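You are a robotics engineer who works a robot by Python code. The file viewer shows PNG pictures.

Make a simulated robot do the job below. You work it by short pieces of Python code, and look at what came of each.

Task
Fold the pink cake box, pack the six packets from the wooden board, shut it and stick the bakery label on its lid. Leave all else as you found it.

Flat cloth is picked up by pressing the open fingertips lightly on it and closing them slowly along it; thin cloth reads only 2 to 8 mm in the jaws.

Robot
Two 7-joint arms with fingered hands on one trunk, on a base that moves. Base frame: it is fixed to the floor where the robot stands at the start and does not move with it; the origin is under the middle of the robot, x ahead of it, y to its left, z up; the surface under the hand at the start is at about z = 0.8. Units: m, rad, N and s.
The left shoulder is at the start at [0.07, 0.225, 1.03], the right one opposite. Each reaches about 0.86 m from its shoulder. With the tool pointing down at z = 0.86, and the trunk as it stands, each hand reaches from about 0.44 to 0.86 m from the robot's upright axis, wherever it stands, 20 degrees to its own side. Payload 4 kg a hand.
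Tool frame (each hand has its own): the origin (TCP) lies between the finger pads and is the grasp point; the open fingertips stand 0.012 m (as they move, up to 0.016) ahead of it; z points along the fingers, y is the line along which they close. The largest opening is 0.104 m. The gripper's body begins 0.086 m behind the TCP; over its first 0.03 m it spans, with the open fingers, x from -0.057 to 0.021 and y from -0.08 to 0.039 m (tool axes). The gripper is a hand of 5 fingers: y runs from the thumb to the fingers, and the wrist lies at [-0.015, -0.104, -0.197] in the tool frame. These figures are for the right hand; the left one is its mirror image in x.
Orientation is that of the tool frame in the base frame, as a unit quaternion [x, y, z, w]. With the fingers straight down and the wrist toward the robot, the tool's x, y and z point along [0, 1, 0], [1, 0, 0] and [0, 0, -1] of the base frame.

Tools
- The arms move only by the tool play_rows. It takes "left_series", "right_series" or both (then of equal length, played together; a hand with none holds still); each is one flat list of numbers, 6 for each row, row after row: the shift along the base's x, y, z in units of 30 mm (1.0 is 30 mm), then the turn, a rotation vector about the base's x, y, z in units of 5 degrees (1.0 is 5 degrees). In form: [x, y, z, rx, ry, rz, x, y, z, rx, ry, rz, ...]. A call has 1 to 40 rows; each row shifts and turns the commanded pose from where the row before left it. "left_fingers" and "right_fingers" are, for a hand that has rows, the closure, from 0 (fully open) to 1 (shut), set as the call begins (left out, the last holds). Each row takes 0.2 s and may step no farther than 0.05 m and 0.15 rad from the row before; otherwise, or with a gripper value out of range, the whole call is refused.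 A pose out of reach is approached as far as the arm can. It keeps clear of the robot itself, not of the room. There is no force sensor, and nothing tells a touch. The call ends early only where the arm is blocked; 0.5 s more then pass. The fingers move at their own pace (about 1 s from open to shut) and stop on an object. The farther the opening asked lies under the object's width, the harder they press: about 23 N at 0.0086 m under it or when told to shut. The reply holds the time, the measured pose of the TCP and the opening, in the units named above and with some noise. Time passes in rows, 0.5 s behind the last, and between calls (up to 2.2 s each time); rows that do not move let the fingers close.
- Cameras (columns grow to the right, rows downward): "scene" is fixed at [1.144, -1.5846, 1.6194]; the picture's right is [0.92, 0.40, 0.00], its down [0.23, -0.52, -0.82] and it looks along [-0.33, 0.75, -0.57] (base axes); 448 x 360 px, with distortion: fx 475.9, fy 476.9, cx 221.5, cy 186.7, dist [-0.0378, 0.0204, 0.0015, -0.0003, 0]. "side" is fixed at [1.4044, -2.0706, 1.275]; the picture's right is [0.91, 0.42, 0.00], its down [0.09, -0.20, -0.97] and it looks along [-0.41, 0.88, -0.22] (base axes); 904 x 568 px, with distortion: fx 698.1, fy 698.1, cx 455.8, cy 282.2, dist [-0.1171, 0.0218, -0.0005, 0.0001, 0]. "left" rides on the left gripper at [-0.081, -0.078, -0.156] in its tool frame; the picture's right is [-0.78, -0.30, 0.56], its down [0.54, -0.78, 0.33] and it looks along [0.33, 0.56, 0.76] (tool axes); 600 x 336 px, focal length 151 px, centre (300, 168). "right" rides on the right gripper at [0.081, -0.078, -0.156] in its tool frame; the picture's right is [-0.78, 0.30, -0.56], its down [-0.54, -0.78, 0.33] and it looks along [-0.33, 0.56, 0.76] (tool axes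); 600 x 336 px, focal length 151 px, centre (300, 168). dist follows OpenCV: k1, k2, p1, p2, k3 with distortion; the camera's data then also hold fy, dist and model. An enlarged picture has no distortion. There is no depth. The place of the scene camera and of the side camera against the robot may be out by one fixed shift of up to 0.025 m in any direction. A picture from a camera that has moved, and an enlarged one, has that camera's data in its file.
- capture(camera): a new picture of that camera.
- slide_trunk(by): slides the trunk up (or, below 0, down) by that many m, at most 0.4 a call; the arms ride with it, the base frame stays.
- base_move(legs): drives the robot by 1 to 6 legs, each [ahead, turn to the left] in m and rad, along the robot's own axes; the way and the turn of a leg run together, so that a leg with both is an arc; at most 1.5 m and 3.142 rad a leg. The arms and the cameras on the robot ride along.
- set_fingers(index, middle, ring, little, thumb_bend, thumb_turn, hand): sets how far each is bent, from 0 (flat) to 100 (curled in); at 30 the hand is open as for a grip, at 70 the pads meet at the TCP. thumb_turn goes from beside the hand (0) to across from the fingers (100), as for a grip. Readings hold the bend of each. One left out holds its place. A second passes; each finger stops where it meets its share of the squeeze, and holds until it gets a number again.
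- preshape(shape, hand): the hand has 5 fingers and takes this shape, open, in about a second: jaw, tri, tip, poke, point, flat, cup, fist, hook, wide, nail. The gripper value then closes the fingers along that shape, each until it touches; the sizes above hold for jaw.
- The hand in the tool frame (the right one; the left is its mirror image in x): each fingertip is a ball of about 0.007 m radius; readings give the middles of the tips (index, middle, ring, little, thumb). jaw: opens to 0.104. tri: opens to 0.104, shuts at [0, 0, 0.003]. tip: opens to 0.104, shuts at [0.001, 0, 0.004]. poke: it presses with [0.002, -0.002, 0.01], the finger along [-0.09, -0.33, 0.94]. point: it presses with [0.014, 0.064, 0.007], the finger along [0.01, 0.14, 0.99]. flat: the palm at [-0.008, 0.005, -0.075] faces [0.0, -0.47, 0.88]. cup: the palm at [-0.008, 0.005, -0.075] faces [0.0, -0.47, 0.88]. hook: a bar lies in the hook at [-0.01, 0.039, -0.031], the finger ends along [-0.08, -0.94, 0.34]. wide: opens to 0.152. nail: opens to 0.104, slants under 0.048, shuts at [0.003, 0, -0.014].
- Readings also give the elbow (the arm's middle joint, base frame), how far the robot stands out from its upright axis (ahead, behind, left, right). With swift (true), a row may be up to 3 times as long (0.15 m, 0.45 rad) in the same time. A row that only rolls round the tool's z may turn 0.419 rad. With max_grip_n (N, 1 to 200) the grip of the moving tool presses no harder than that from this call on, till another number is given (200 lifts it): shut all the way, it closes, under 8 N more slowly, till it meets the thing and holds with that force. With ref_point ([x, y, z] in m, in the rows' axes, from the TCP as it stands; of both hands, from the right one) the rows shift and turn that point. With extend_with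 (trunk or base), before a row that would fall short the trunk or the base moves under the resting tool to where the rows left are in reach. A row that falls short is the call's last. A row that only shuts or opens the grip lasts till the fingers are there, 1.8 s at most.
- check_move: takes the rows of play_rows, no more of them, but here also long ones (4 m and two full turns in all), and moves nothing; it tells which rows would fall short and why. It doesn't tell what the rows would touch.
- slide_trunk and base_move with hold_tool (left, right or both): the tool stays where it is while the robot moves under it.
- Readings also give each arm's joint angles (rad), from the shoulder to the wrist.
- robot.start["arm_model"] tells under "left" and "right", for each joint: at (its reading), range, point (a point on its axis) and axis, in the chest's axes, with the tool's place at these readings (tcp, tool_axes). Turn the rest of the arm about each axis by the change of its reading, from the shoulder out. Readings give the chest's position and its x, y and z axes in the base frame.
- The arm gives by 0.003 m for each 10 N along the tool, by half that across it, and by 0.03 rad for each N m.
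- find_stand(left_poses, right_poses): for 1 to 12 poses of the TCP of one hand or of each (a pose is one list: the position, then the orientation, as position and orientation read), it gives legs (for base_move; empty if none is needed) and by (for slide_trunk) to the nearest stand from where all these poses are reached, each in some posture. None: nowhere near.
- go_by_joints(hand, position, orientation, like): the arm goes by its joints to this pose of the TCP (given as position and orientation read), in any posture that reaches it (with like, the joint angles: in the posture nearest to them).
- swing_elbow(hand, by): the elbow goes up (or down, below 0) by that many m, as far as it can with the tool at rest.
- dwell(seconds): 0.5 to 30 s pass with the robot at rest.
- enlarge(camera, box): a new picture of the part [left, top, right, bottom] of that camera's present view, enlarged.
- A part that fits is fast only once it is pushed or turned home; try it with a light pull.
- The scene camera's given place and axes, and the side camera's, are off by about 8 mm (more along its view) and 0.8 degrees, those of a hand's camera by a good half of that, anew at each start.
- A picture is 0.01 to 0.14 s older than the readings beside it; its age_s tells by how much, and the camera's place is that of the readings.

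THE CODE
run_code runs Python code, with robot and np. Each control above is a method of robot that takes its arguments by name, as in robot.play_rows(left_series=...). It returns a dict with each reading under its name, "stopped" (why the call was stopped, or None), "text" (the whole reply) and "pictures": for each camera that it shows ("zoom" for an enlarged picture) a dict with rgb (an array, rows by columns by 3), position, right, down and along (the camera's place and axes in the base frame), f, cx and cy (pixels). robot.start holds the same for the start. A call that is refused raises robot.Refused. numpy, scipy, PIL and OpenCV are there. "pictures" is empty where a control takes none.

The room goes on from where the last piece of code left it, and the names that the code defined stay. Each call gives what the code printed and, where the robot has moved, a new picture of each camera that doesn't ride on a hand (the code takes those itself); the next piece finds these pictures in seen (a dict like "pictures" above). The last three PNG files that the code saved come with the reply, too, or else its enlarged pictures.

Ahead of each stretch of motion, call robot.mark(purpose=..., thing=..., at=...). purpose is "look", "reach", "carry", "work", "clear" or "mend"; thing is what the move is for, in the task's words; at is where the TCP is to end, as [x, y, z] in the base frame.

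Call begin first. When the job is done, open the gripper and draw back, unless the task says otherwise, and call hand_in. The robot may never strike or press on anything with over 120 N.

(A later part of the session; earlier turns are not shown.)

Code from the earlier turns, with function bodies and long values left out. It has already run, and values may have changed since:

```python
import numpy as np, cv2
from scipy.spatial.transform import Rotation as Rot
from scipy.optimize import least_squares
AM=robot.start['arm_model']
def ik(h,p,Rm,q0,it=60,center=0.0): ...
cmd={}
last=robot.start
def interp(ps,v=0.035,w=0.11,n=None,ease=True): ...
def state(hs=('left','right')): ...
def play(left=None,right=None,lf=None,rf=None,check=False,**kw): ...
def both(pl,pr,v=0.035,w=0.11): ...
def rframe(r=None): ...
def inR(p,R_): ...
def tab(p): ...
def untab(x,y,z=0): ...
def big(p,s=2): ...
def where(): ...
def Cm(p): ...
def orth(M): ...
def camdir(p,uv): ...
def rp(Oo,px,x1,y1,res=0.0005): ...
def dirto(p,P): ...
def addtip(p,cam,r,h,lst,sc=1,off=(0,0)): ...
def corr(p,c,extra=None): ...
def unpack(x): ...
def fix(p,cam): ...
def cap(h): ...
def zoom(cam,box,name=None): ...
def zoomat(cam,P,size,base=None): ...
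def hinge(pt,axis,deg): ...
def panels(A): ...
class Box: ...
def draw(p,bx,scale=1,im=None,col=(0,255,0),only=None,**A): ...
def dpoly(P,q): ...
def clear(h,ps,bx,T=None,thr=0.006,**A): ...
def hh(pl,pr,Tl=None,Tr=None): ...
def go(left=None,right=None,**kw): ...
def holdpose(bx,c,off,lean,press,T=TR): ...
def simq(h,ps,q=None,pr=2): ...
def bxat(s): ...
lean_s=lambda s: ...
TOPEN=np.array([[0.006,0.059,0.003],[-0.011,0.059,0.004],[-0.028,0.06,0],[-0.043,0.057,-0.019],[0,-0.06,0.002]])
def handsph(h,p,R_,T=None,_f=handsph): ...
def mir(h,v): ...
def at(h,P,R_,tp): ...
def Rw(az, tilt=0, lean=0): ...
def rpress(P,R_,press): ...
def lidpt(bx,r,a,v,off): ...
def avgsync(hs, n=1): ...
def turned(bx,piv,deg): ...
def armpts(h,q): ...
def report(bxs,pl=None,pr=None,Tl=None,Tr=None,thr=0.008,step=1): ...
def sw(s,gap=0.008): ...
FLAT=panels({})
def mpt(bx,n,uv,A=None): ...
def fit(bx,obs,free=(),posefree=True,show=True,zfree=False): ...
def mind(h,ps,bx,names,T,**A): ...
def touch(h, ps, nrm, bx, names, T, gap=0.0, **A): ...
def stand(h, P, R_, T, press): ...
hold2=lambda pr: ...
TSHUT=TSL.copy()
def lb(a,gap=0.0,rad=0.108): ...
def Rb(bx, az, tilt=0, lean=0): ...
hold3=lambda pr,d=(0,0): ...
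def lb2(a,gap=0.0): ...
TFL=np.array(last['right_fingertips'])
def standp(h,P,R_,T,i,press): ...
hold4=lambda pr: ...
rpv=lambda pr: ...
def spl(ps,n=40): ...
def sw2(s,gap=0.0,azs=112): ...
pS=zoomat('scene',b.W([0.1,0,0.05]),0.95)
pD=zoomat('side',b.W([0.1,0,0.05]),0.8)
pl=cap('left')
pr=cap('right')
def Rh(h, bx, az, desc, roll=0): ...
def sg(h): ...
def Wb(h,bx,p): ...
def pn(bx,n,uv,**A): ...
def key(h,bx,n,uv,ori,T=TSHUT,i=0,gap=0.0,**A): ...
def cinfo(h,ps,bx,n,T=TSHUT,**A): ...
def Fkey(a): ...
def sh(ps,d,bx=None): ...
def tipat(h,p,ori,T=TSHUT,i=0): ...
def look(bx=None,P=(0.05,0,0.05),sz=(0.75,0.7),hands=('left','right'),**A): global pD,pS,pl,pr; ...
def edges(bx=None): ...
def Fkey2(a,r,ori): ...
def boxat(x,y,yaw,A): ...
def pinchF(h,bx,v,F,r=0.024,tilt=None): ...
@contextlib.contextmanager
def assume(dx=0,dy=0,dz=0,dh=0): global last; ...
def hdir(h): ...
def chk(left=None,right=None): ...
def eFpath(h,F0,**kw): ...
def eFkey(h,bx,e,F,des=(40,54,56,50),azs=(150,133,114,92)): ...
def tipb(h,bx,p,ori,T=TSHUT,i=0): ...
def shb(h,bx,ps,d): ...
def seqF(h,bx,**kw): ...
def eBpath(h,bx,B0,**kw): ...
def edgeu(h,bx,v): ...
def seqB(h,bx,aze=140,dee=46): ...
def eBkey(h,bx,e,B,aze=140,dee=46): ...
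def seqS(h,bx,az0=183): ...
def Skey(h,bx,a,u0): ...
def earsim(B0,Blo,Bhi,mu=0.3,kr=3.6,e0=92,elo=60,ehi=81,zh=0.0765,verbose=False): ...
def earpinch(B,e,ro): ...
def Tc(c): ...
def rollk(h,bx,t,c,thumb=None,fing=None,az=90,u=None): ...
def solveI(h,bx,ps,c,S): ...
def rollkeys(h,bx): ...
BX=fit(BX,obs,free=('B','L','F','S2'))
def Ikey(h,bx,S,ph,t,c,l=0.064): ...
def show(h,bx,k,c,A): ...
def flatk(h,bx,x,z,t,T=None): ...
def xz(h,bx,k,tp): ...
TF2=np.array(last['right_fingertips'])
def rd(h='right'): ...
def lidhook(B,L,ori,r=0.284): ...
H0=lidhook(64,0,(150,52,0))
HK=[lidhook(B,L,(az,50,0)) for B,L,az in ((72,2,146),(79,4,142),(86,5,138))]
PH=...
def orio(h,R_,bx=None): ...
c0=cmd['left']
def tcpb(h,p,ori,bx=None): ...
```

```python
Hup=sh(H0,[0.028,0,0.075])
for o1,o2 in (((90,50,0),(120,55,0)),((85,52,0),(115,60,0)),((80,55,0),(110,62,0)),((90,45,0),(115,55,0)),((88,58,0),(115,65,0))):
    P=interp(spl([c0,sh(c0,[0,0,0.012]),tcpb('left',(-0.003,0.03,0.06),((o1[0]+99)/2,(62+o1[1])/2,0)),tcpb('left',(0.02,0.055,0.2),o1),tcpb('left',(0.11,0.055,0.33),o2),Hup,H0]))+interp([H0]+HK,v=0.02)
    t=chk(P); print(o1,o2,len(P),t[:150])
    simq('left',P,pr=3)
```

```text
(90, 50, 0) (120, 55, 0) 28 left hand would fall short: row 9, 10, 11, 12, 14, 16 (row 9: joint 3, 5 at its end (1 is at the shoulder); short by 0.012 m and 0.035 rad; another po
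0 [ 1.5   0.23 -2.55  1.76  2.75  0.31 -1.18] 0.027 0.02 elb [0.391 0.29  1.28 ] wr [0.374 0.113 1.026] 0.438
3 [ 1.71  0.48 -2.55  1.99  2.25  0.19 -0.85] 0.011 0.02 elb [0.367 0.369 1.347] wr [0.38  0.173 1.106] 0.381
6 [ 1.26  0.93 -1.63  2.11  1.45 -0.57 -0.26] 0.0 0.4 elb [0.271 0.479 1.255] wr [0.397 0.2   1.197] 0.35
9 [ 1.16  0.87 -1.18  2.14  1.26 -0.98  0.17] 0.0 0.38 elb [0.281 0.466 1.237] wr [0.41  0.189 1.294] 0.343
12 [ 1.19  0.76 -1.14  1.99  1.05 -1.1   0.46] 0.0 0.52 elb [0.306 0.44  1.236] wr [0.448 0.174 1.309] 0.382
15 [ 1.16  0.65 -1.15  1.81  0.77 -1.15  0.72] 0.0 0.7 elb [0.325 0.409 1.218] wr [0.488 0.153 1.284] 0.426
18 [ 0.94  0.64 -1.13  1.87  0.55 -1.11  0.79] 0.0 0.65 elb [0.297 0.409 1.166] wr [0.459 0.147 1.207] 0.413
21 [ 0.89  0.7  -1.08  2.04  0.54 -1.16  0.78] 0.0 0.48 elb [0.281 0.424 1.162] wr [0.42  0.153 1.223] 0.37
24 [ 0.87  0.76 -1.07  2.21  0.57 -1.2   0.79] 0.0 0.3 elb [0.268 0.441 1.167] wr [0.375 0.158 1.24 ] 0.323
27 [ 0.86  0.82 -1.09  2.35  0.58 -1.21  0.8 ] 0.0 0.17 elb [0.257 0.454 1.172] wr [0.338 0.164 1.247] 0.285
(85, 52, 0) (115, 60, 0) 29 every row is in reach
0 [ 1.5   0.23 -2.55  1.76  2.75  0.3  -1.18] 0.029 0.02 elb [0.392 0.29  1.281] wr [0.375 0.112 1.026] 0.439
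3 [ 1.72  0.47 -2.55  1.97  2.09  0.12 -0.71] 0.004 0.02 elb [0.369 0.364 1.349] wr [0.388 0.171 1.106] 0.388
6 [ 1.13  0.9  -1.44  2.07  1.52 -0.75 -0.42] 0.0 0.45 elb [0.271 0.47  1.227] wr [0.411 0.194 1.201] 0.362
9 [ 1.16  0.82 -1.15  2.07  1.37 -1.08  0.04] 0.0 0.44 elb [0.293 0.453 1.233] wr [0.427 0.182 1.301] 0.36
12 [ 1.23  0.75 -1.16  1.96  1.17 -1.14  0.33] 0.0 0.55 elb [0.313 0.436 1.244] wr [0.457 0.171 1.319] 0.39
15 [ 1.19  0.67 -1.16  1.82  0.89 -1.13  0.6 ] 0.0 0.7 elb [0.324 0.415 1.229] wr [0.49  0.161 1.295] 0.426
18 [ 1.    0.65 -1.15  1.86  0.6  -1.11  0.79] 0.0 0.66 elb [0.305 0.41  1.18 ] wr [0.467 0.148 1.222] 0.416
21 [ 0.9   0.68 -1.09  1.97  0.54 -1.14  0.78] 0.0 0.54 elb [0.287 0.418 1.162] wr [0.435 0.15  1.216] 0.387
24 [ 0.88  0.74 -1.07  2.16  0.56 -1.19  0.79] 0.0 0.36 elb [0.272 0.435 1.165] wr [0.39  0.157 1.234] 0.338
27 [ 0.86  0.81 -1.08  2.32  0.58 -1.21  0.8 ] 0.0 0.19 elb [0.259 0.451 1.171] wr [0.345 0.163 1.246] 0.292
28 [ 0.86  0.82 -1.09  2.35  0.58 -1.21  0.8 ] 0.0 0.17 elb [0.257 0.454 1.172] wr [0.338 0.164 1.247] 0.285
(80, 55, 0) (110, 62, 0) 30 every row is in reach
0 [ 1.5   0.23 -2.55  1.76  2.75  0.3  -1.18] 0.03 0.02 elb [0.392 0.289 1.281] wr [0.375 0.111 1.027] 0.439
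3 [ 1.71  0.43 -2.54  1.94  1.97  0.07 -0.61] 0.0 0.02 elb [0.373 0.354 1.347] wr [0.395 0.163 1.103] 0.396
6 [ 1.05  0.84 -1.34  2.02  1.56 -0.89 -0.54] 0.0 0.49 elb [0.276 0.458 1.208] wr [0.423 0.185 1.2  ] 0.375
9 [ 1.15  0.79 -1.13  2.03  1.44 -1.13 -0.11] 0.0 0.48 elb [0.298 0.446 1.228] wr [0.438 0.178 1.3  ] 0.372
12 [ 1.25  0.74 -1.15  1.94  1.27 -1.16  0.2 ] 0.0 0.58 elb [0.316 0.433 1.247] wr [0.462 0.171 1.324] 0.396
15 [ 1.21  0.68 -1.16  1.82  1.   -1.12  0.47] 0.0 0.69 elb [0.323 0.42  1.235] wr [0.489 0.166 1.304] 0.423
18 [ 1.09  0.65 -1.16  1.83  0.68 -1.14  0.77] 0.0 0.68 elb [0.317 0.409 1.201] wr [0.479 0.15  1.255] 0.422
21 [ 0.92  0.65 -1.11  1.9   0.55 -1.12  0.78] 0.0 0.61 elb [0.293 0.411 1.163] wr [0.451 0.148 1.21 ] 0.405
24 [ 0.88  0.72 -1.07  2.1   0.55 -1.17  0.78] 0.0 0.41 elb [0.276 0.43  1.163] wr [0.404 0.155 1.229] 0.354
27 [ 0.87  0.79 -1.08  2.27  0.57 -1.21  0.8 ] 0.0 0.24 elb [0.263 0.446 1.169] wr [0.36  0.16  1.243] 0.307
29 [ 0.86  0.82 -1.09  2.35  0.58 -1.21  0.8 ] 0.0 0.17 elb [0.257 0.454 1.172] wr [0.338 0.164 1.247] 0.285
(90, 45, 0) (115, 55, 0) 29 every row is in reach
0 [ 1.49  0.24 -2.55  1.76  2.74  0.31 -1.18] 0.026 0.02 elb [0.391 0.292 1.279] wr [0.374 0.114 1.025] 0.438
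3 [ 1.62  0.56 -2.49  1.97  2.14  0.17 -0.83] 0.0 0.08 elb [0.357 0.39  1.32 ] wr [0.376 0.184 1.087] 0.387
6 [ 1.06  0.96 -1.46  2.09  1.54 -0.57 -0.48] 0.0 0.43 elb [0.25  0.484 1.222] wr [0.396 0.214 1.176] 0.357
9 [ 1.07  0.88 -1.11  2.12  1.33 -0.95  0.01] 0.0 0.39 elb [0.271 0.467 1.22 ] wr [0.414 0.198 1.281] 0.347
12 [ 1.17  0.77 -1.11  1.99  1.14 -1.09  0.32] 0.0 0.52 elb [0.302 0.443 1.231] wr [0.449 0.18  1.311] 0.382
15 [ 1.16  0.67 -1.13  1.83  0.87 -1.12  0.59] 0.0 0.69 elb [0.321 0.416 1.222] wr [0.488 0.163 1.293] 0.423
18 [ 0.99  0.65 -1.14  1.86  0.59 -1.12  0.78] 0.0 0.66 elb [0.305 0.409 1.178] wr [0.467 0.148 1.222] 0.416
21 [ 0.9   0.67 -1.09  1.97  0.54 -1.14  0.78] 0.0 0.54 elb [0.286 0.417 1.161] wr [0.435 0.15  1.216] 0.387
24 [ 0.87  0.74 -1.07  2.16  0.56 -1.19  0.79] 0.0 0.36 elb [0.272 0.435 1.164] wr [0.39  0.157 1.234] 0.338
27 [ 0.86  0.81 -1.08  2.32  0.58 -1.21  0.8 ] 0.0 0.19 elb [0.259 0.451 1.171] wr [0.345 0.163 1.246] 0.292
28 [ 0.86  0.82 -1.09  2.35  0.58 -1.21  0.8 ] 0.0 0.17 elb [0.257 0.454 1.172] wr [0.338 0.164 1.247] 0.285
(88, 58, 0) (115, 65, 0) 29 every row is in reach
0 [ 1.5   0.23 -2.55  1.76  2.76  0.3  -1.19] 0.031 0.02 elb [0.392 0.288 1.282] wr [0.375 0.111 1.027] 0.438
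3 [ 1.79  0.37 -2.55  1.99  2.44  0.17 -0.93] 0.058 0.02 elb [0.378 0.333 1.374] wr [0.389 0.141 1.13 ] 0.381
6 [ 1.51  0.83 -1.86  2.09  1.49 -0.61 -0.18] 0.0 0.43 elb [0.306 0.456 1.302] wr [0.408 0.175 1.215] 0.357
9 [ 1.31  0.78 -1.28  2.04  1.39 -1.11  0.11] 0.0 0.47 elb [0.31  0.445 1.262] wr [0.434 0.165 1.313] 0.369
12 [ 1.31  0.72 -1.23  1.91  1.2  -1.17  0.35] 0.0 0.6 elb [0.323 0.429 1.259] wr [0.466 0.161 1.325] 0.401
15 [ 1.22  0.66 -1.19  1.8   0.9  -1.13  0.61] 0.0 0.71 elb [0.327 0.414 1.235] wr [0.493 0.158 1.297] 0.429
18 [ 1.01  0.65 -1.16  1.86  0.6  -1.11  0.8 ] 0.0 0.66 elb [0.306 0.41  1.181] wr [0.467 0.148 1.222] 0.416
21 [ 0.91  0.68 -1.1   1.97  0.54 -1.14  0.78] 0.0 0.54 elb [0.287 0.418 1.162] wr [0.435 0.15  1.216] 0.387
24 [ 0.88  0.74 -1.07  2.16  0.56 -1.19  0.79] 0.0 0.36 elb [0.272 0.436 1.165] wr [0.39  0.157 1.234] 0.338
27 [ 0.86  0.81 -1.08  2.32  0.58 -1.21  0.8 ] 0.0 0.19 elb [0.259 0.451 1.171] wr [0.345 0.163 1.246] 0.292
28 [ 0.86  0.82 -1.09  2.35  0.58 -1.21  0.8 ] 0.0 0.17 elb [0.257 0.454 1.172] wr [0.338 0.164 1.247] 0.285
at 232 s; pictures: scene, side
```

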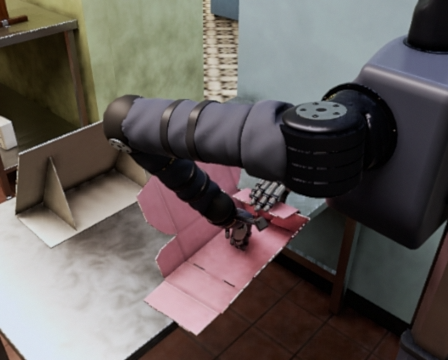

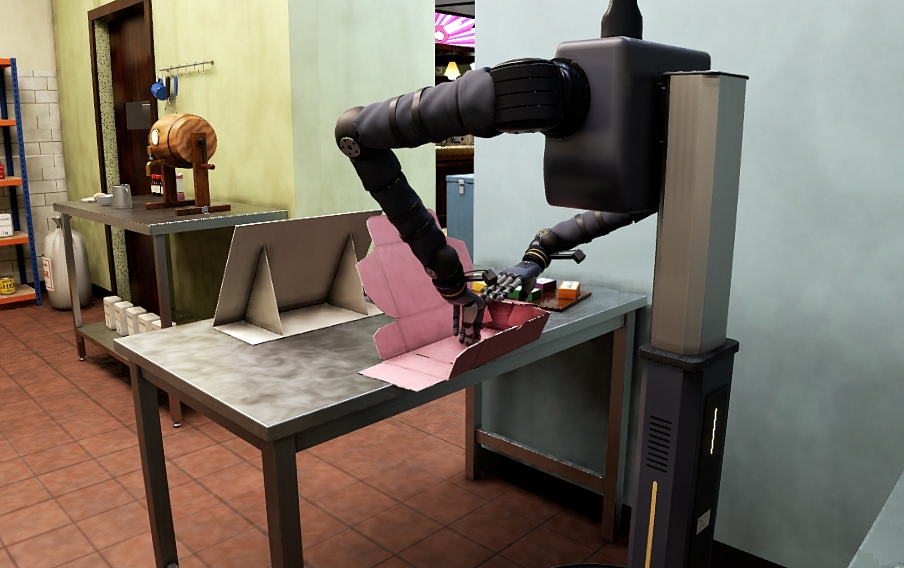

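```python
o1,o2=(84,50,0),(115,60,0)
PH=interp(spl([c0,sh(c0,[0,0,0.012]),tcpb('left',(-0.006,0.035,0.06),(91,55,0)),tcpb('left',(0.012,0.06,0.2),o1),tcpb('left',(0.10,0.06,0.335),o2),sh(Hup,[0,0,0.008]),H0]))
print(len(PH),chk(PH+interp([H0]+HK,v=0.02)))
print([round(BX.loc(p[0])[2],3) for p in PH])
report(BX,PH[:6],None,TSHUT,None,thr=0.02)
print('open')
oldlast=last
last=dict(last); last['left_joint angles']=list(simq('left',PH[:6],pr=9))
report(BX,PH[6:],None,TOPEN,None,thr=0.025)
last=oldlast
for k,(B,L) in zip(HK,((66,0),(76,0),(86,0))):
    print(cinfo('left',k,BX,'T',TOPEN,B=B,L=L),[ (B2,clear('left',k,BX,TOPEN,0.01,B=B2)) for B2 in (B,B+2)])
```

```text
21 every row is in reach
[np.float64(0.022), np.float64(0.047), np.float64(0.076), np.float64(0.109), np.float64(0.143), np.float64(0.176), np.float64(0.209), np.float64(0.241), np.float64(0.273), np.float64(0.302), np.float64(0.324), np.float64(0.334), np.float64(0.334), np.float64(0.333), np.float64(0.33), np.float64(0.325), np.float64(0.319), np.float64(0.31), np.float64(0.277), np.float64(0.245), np.float64(0.229)]
0 LR 18  l(lim 0.02 ERR) base:thtip=14 base:f1tip=12 base:f2tip=14 base:f0tip=10 table:f0tip=12 r eB2:f3tip=13 eB2:f3=14 S2:thtip=9 S2:th=17 I2:f3tip=-8 I2:f1tip=-4 I2:f2tip=-9 I2:f0=-4 I2:f2=-1 I2:f3=2 I2:f0tip=-8 I2:f1=-2
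1 LR 30  l(lim 0.06)  r eB2:f3tip=13 eB2:f3=14 S2:thtip=9 S2:th=17 I2:f3tip=-8 I2:f1tip=-4 I2:f2tip=-9 I2:f0=-4 I2:f2=-1 I2:f3=2 I2:f0tip=-8 I2:f1=-2
2 LR 48  l(lim 0.10)  r eB2:f3tip=13 eB2:f3=14 S2:thtip=9 S2:th=17 I2:f3tip=-8 I2:f1tip=-4 I2:f2tip=-9 I2:f0=-4 I2:f2=-1 I2:f3=2 I2:f0tip=-8 I2:f1=-2
3 LR 69  l(lim 0.11)  r eB2:f3tip=13 eB2:f3=14 S2:thtip=9 S2:th=17 I2:f3tip=-8 I2:f1tip=-4 I2:f2tip=-9 I2:f0=-4 I2:f2=-1 I2:f3=2 I2:f0tip=-8 I2:f1=-2
4 LR 93  l(lim 0.15)  r eB2:f3tip=13 eB2:f3=14 S2:thtip=9 S2:th=17 I2:f3tip=-8 I2:f1tip=-4 I2:f2tip=-9 I2:f0=-4 I2:f2=-1 I2:f3=2 I2:f0tip=-8 I2:f1=-2
5 LR 117  l(lim 0.25)  r eB2:f3tip=13 eB2:f3=14 S2:thtip=9 S2:th=17 I2:f3tip=-8 I2:f1tip=-4 I2:f2tip=-9 I2:f0=-4 I2:f2=-1 I2:f3=2 I2:f0tip=-8 I2:f1=-2
open
0 [ 1.49  0.23 -2.55  1.76  2.73  0.3  -1.17] 0.027 0.02 elb [0.391 0.291 1.28 ] wr [0.375 0.114 1.025] 0.439
5 [ 1.17  0.9  -1.66  2.04  1.59 -0.55 -0.58] 0.0 0.47 elb [0.272 0.471 1.233] wr [0.397 0.198 1.151] 0.369
0 LR 114  l(lim 0.44)  r eF2:f0=23 eB2:f3tip=13 eB2:f3=14 S2:thtip=9 S2:th=17 P2:f3=23 I2:f3tip=-8 I2:f1tip=-4 I2:f2tip=-9 I2:f0=-4 I2:f2=-1 I2:f3=2 I2:f0tip=-8 I2:f1=-2
1 LR 142  l(lim 0.40)  r eF2:f0=23 eB2:f3tip=13 eB2:f3=14 S2:thtip=9 S2:th=17 P2:f3=23 I2:f3tip=-8 I2:f1tip=-4 I2:f2tip=-9 I2:f0=-4 I2:f2=-1 I2:f3=2 I2:f0tip=-8 I2:f1=-2
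2 LR 171  l(lim 0.37)  r eF2:f0=23 eB2:f3tip=13 eB2:f3=14 S2:thtip=9 S2:th=17 P2:f3=23 I2:f3tip=-8 I2:f1tip=-4 I2:f2tip=-9 I2:f0=-4 I2:f2=-1 I2:f3=2 I2:f0tip=-8 I2:f1=-2
3 LR 201  l(lim 0.38)  r eF2:f0=23 eB2:f3tip=13 eB2:f3=14 S2:thtip=9 S2:th=17 P2:f3=23 I2:f3tip=-8 I2:f1tip=-4 I2:f2tip=-9 I2:f0=-4 I2:f2=-1 I2:f3=2 I2:f0tip=-8 I2:f1=-2
4 LR 228  l(lim 0.41)  r eF2:f0=23 eB2:f3tip=13 eB2:f3=14 S2:thtip=9 S2:th=17 P2:f3=23 I2:f3tip=-8 I2:f1tip=-4 I2:f2tip=-9 I2:f0=-4 I2:f2=-1 I2:f3=2 I2:f0tip=-8 I2:f1=-2
5 LR 245  l(lim 0.46)  r eF2:f0=23 eB2:f3tip=13 eB2:f3=14 S2:thtip=9 S2:th=17 P2:f3=23 I2:f3tip=-8 I2:f1tip=-4 I2:f2tip=-9 I2:f0=-4 I2:f2=-1 I2:f3=2 I2:f0tip=-8 I2:f1=-2
6 LR 258  l(lim 0.49)  r eF2:f0=23 eB2:f3tip=13 eB2:f3=14 S2:thtip=9 S2:th=17 P2:f3=23 I2:f3tip=-8 I2:f1tip=-4 I2:f2tip=-9 I2:f0=-4 I2:f2=-1 I2:f3=2 I2:f0tip=-8 I2:f1=-2
7 LR 275  l(lim 0.54)  r eF2:f0=23 eB2:f3tip=13 eB2:f3=14 S2:thtip=9 S2:th=17 P2:f3=23 I2:f3tip=-8 I2:f1tip=-4 I2:f2tip=-9 I2:f0=-4 I2:f2=-1 I2:f3=2 I2:f0tip=-8 I2:f1=-2
8 LR 286  l(lim 0.60)  r eF2:f0=23 eB2:f3tip=13 eB2:f3=14 S2:thtip=9 S2:th=17 P2:f3=23 I2:f3tip=-8 I2:f1tip=-4 I2:f2tip=-9 I2:f0=-4 I2:f2=-1 I2:f3=2 I2:f0tip=-8 I2:f1=-2
9 LR 288  l(lim 0.66)  r eF2:f0=23 eB2:f3tip=13 eB2:f3=14 S2:thtip=9 S2:th=17 P2:f3=23 I2:f3tip=-8 I2:f1tip=-4 I2:f2tip=-9 I2:f0=-4 I2:f2=-1 I2:f3=2 I2:f0tip=-8 I2:f1=-2
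10 LR 288  l(lim 0.70)  r eF2:f0=23 eB2:f3tip=13 eB2:f3=14 S2:thtip=9 S2:th=17 P2:f3=23 I2:f3tip=-8 I2:f1tip=-4 I2:f2tip=-9 I2:f0=-4 I2:f2=-1 I2:f3=2 I2:f0tip=-8 I2:f1=-2
11 LR 280  l(lim 0.69)  r eF2:f0=23 eB2:f3tip=13 eB2:f3=14 S2:thtip=9 S2:th=17 P2:f3=23 I2:f3tip=-8 I2:f1tip=-4 I2:f2tip=-9 I2:f0=-4 I2:f2=-1 I2:f3=2 I2:f0tip=-8 I2:f1=-2
12 LR 253  l(lim 0.68)  r eF2:f0=23 eB2:f3tip=13 eB2:f3=14 S2:thtip=9 S2:th=17 P2:f3=23 I2:f3tip=-8 I2:f1tip=-4 I2:f2tip=-9 I2:f0=-4 I2:f2=-1 I2:f3=2 I2:f0tip=-8 I2:f1=-2
13 LR 228  l(lim 0.66) T:f0=12 T:f0tip=23 r eF2:f0=23 eB2:f3tip=13 eB2:f3=14 S2:thtip=9 S2:th=17 P2:f3=23 I2:f3tip=-8 I2:f1tip=-4 I2:f2tip=-9 I2:f0=-4 I2:f2=-1 I2:f3=2 I2:f0tip=-8 I2:f1=-2
14 LR 215  l(lim 0.65) T:palm=25 T:f0=0 T:f2=23 T:f3=16 T:f0tip=24 T:f1=22 r eF2:f0=23 eB2:f3tip=13 eB2:f3=14 S2:thtip=9 S2:th=17 P2:f3=23 I2:f3tip=-8 I2:f1tip=-4 I2:f2tip=-9 I2:f0=-4 I2:f2=-1 I2:f3=2 I2:f0tip=-8 I2:f1=-2
f1tip at [0.387 0.033] off-normal 0 [(66, {'T:f3tip': 0, 'T:f1tip': -8, 'T:f2tip': -3, 'T:f2': -1, 'T:f3': 6, 'T:f0tip': -4, 'T:f1': -3}), (68, {'T:f3tip': 5, 'T:f1tip': 2, 'T:f2tip': 8, 'T:f0': 0, 'T:f2': 4, 'T:f3': 5, 'T:f0tip': -8, 'T:f1': -1})]
f1 at [0.394 0.032] off-normal 78 [(76, {'T:f3tip': 2, 'T:f1tip': -6, 'T:f2tip': 2, 'T:f0': 8, 'T:f2': 0, 'T:f3': 4, 'T:f0tip': -3, 'T:f1': -6}), (78, {'T:f1tip': 5, 'T:f0': -3, 'T:f2': 9, 'T:f3': 9, 'T:f0tip': -9, 'T:f1': 3})]
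f0tip at [0.37 0.02] off-normal 0 [(86, {'T:f1tip': 4, 'T:f0': -2, 'T:f0tip': -7, 'T:f1': 3}), (88, {'T:f0': -7, 'T:f0tip': -2})]
at 232 s; pictures: scene, side
```

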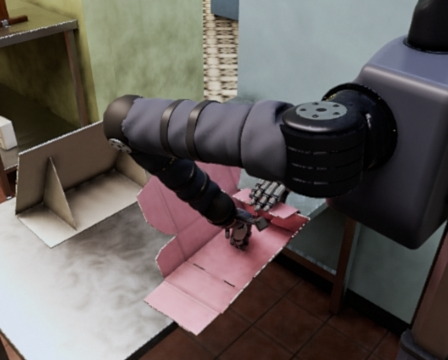

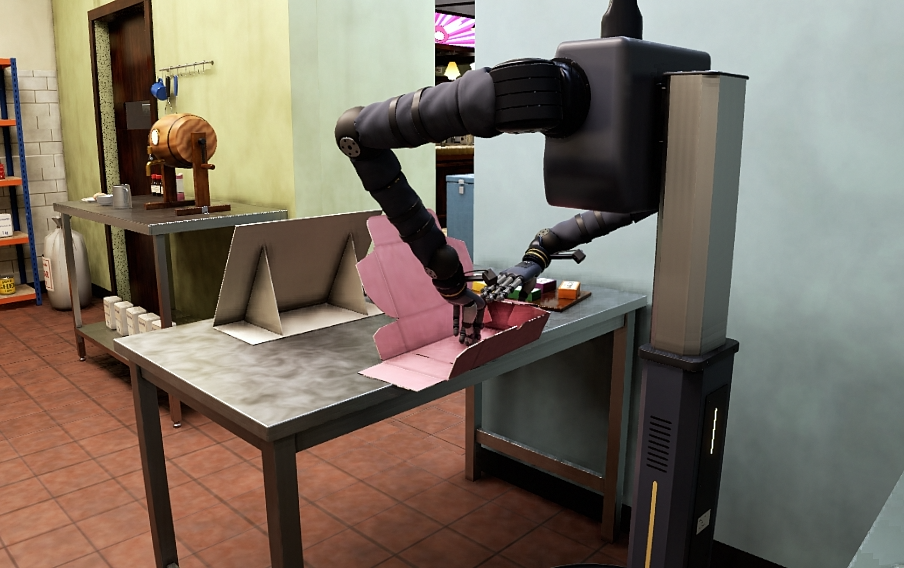

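```python
def lidhook(B,L,ori,r=0.288,v=0.03,gap=0.0): return key('left',BX,'T',(0.085+r,v),ori,T=TOPEN,i=0,gap=gap,B=B,L=L)
H0=lidhook(64,0,(150,68,0),gap=0.012)
HK=[lidhook(B,L,o) for B,L,o in ((66,1,(150,67,0)),(76,2,(147,64,0)),(86,2,(144,60,0)))]
Hup=sh(H0,[0.022,0,0.05])
print(BX.loc(H0[0]),clear('left',H0,BX,TOPEN,0.03))
for k,(B,L) in zip(HK,((66,1),(76,2),(86,2))): print(BX.loc(k[0]),cinfo('left',k,BX,'T',TOPEN,B=B,L=L),clear('left',k,BX,TOPEN,0.012,B=B,L=L))
PH=interp(spl([c0,sh(c0,[0,0,0.012]),tcpb('left',(-0.006,0.035,0.06),(91,55,0)),tcpb('left',(0.012,0.06,0.2),(84,50,0)),tcpb('left',(0.10,0.065,0.325),(115,62,0)),sh(Hup,[-0.004,0,0.008]),H0]))
print(len(PH),chk(PH+interp([H0]+HK,v=0.02)))
for i,p in enumerate(PH): print(i,BX.loc(p[0]).round(3),clear('left',p,BX,TSHUT if i<5 else TOPEN,0.025))
simq('left',PH+interp([H0]+HK,v=0.02),pr=4);
Rr=(cmd['right'][0]+BX.R@np.array([0,0.003,0.0045]),cmd['right'][1])
```

```text
[0.2   0.064 0.25 ] {'T:f0': 12, 'T:f0tip': 25}
[0.173 0.064 0.263] f0 at [0.394 0.03 ] off-normal 46 {'T:f0': 0, 'T:f0tip': 9}
[0.119 0.067 0.282] f0 at [0.393 0.031] off-normal 0 {'T:f0': 0, 'T:f0tip': 4}
[0.069 0.07  0.288] f0 at [0.394 0.032] off-normal 1 {'T:f0': 0, 'T:f0tip': 3}
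20 every row is in reach
0 [-0.003  0.016  0.023] {'base:thtip': 14, 'base:f1tip': 12, 'base:f2tip': 14, 'base:f0tip': 10, 'table:f0tip': 13}
1 [-0.005  0.028  0.047] {}
2 [-0.006  0.039  0.077] {}
3 [-0.004  0.046  0.11 ] {}
4 [0.001 0.053 0.144] {}
5 [0.007 0.058 0.178] {}
6 [0.015 0.061 0.21 ] {}
7 [0.027 0.062 0.241] {}
8 [0.043 0.063 0.272] {}
9 [0.06  0.064 0.299] {}
10 [0.08  0.064 0.317] {}
11 [0.1   0.065 0.325] {}
12 [0.12  0.065 0.325] {}
13 [0.147 0.065 0.323] {}
14 [0.174 0.065 0.321] {}
15 [0.198 0.065 0.317] {}
16 [0.214 0.064 0.312] {}
17 [0.216 0.064 0.299] {}
18 [0.206 0.064 0.266] {'T:f0': 21, 'T:f0tip': 24}
19 [0.2   0.064 0.25 ] {'T:f0': 12}
0 [ 1.5   0.23 -2.55  1.76  2.74  0.3  -1.18] 0.028 0.02 elb [0.391 0.29  1.28 ] wr [0.375 0.113 1.026] 0.439
4 [ 1.44  0.79 -2.1   2.01  1.55 -0.26 -0.44] 0.0 0.47 elb [0.312 0.447 1.278] wr [0.388 0.19  1.121] 0.377
8 [ 1.04  0.88 -1.16  2.13  1.41 -0.97 -0.16] 0.0 0.38 elb [0.266 0.469 1.214] wr [0.407 0.195 1.256] 0.345
12 [ 1.26  0.76 -1.18  1.98  1.26 -1.21  0.29] 0.0 0.53 elb [0.313 0.439 1.251] wr [0.45  0.17  1.325] 0.384
16 [ 1.34  0.6  -1.26  1.66  1.1  -1.29  0.58] 0.0 0.72 elb [0.347 0.396 1.263] wr [0.524 0.147 1.319] 0.461
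20 [ 1.22  0.61 -1.29  1.75  0.94 -1.27  0.73] 0.0 0.73 elb [0.336 0.399 1.23 ] wr [0.499 0.136 1.262] 0.442
24 [ 1.24  0.72 -1.3   2.08  0.9  -1.33  0.9 ] 0.0 0.43 elb [0.318 0.429 1.24 ] wr [0.416 0.137 1.284] 0.359
27 [ 1.2   0.79 -1.31  2.29  0.8  -1.34  0.99] 0.0 0.23 elb [0.302 0.445 1.236] wr [0.359 0.143 1.283] 0.303
at 232 s; pictures: scene, side
```

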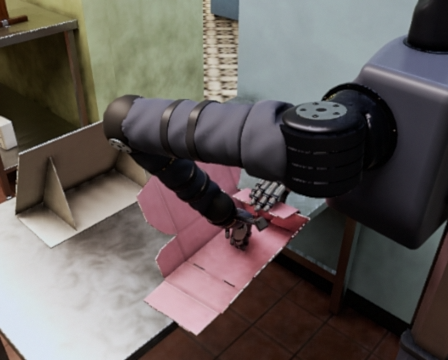

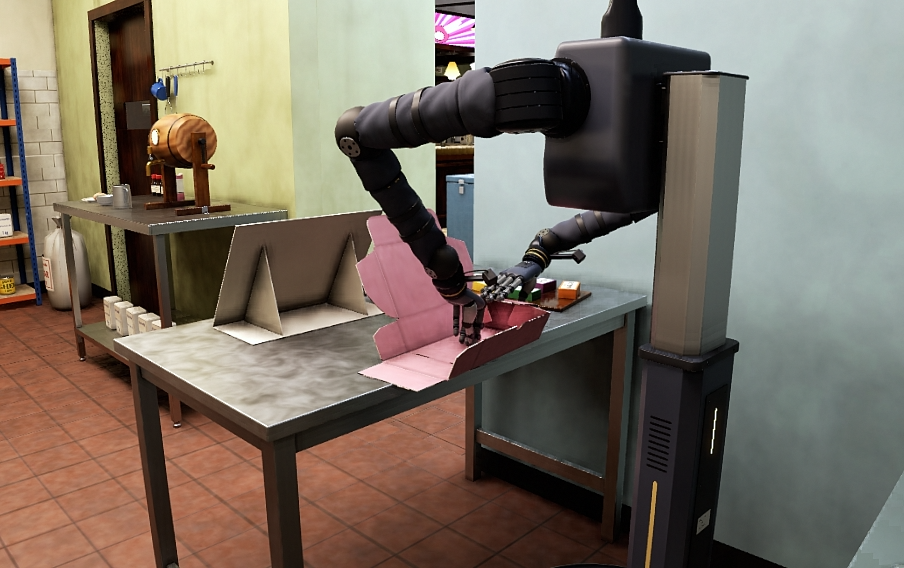

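```python
robot.mark(purpose='mend',thing='back wall of the pink cake box (pull it upright so that the ear drops under the inner wall)',at=list(map(float,HK[-1][0])))
r=play([cmd['left']]+PH[:5],[Rr])
if not r.get('stopped'):
    r=play(PH[5:],lf=0.0)
rd('right'); look(BX,P=(0.05,0,0.12))
```

```text
left pos [ 0.83  -0.748  0.945] err mm [ 1.7  0.7 -0.9] rot [-0.3 -0.3  0.2] w 0.0001 q [ 1.69  0.64 -2.43  2.02  2.51 -0.02 -1.25] elb [ 0.734 -1.093  1.335]
right pos [ 0.886 -0.57   0.846] err mm [-1.   0.3  3.3] rot [-0.8  0.1 -0.3] w 0.1034 q [ 0.61  0.85 -1.23  1.51 -1.    0.9   1.44] elb [ 1.182 -0.336  1.133]
left pos [ 0.631 -0.713  1.053] err mm [0.5 1.5 1.7] rot [0. 0. 0.] w 0.0979 q [ 2.    0.42 -2.37  1.71  1.36 -0.58  1.08] elb [ 0.748 -1.033  1.435]
[3.0, 2.0, 1.0, 1.0, 32.0, 100.0] x,z: [(0.078, 0.096), (0.089, 0.096), (0.081, 0.099), (0.057, 0.105), (-0.019, 0.031)] u [-0.025 -0.005  0.018  0.038 -0.012] err [0.7 0.3 3.3]
at 238 s; pictures: scene, side, a.png, b.png, c.png
```

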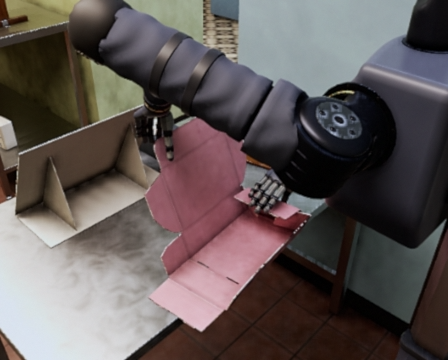

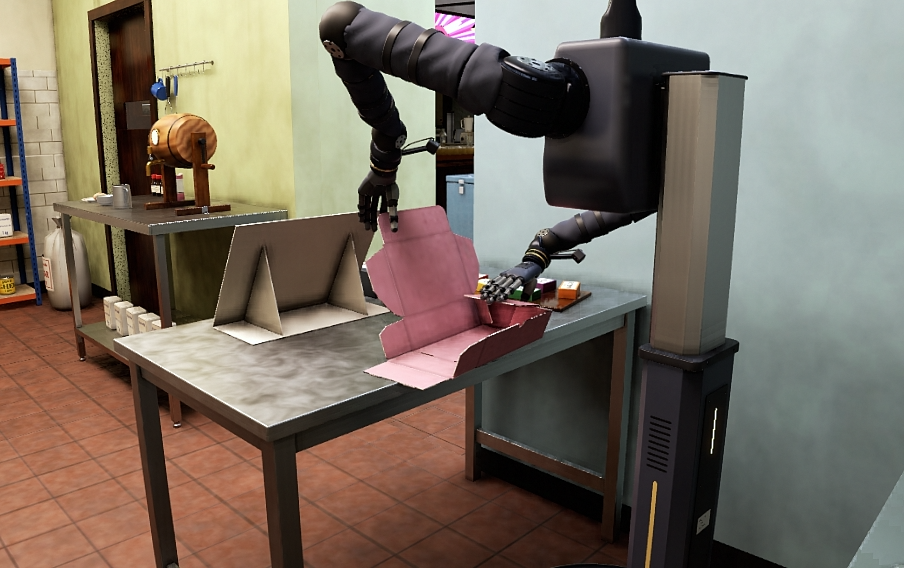

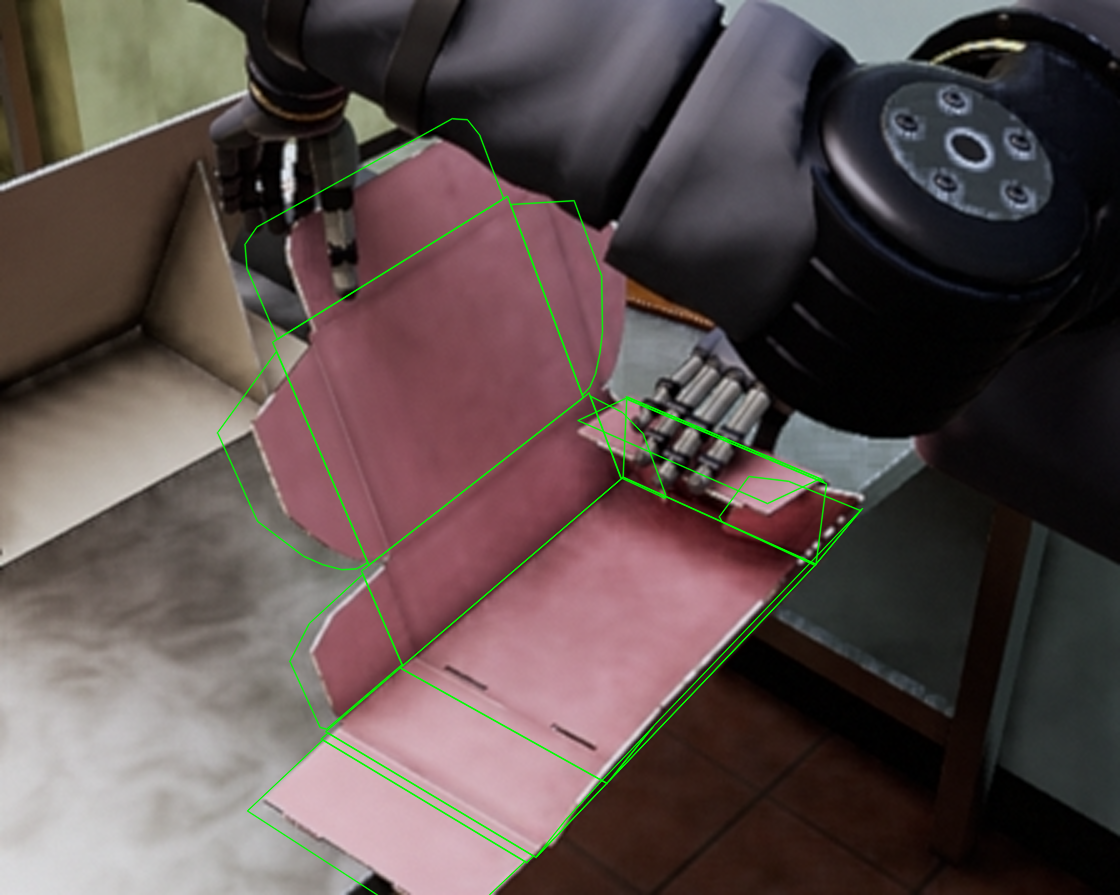

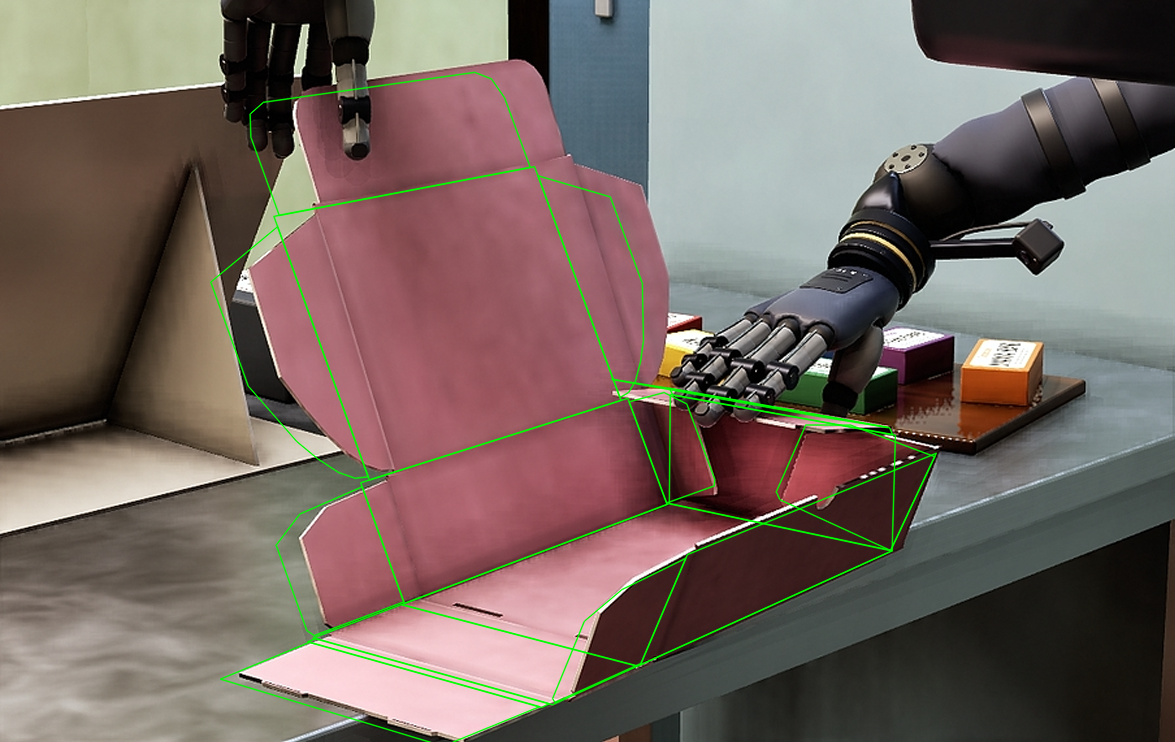

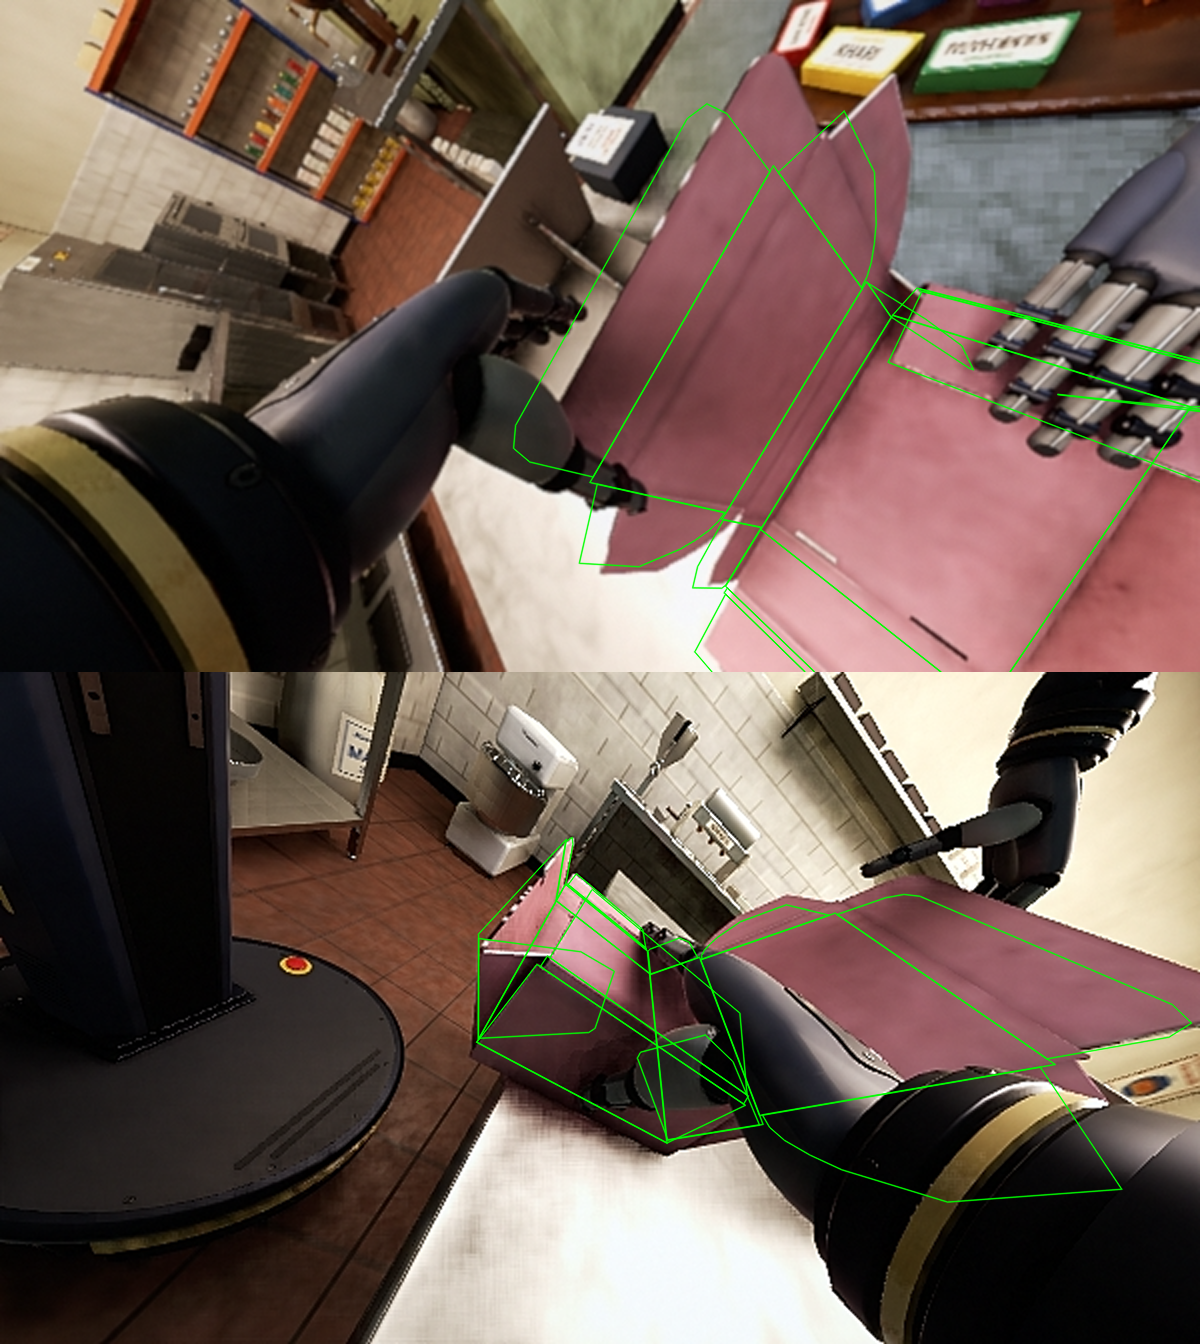

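```python
obs=[(pD,1.3,(316,208),'L',(0.3245,0.1225)),(pD,1.3,(570,155),'L',(0.3245,-0.1225)),(pD,1.3,(250,268),'W1',(0.294,0.188)),(pD,1.3,(238,675),'I1',(0.078,0.285)),(pD,1.3,(903,549),'F',(-0.085,-0.13)),(pD,1.3,(938,447),'F',(-0.157,-0.13)),(pD,1.3,(386,481),'B',(0.157,0.13)),
(pS,2.5,(262,803),'I1',(0.078,0.285)),(pS,2.5,(252,424),'W1',(0.294,0.188)),(pS,2.5,(863,497),'F',(-0.157,-0.13)),(pl,2,(600,573),'W1',(0.294,0.188)),(pl,2,(895,76),'W2',(0.294,-0.188)),(pr,2,(470,1055-672),'F',(-0.085,-0.13))]
BXo=BX; BX=fit(BX,obs,free=('B','F','L'))
print('shift',BXo.loc(BX.o))
BX.A.update(S2=96,P2=34,I2=34)
rd('right')
look(BX,P=(0.0,-0.08,0.05),sz=(0.4,0.35))
```

```text
box [ 1.023 -0.369] yaw -173.8 {'B': 69.4, 'F': 71.2, 'L': -0.3} res [3.4 1.1 0.7 1.2 1.3 0.2 0.9 2.4 0.3 0.7 1.2 3.1 2.3]
shift [-0.002 -0.013  0.   ]
[3.0, 2.0, 1.0, 1.0, 32.0, 100.0] x,z: [(0.091, 0.096), (0.102, 0.096), (0.094, 0.099), (0.07, 0.105), (-0.007, 0.031)] u [-0.023 -0.003  0.019  0.04  -0.011] err [0.7 0.3 3.3]
at 240 s; pictures: a.png, b.png, c.png
```

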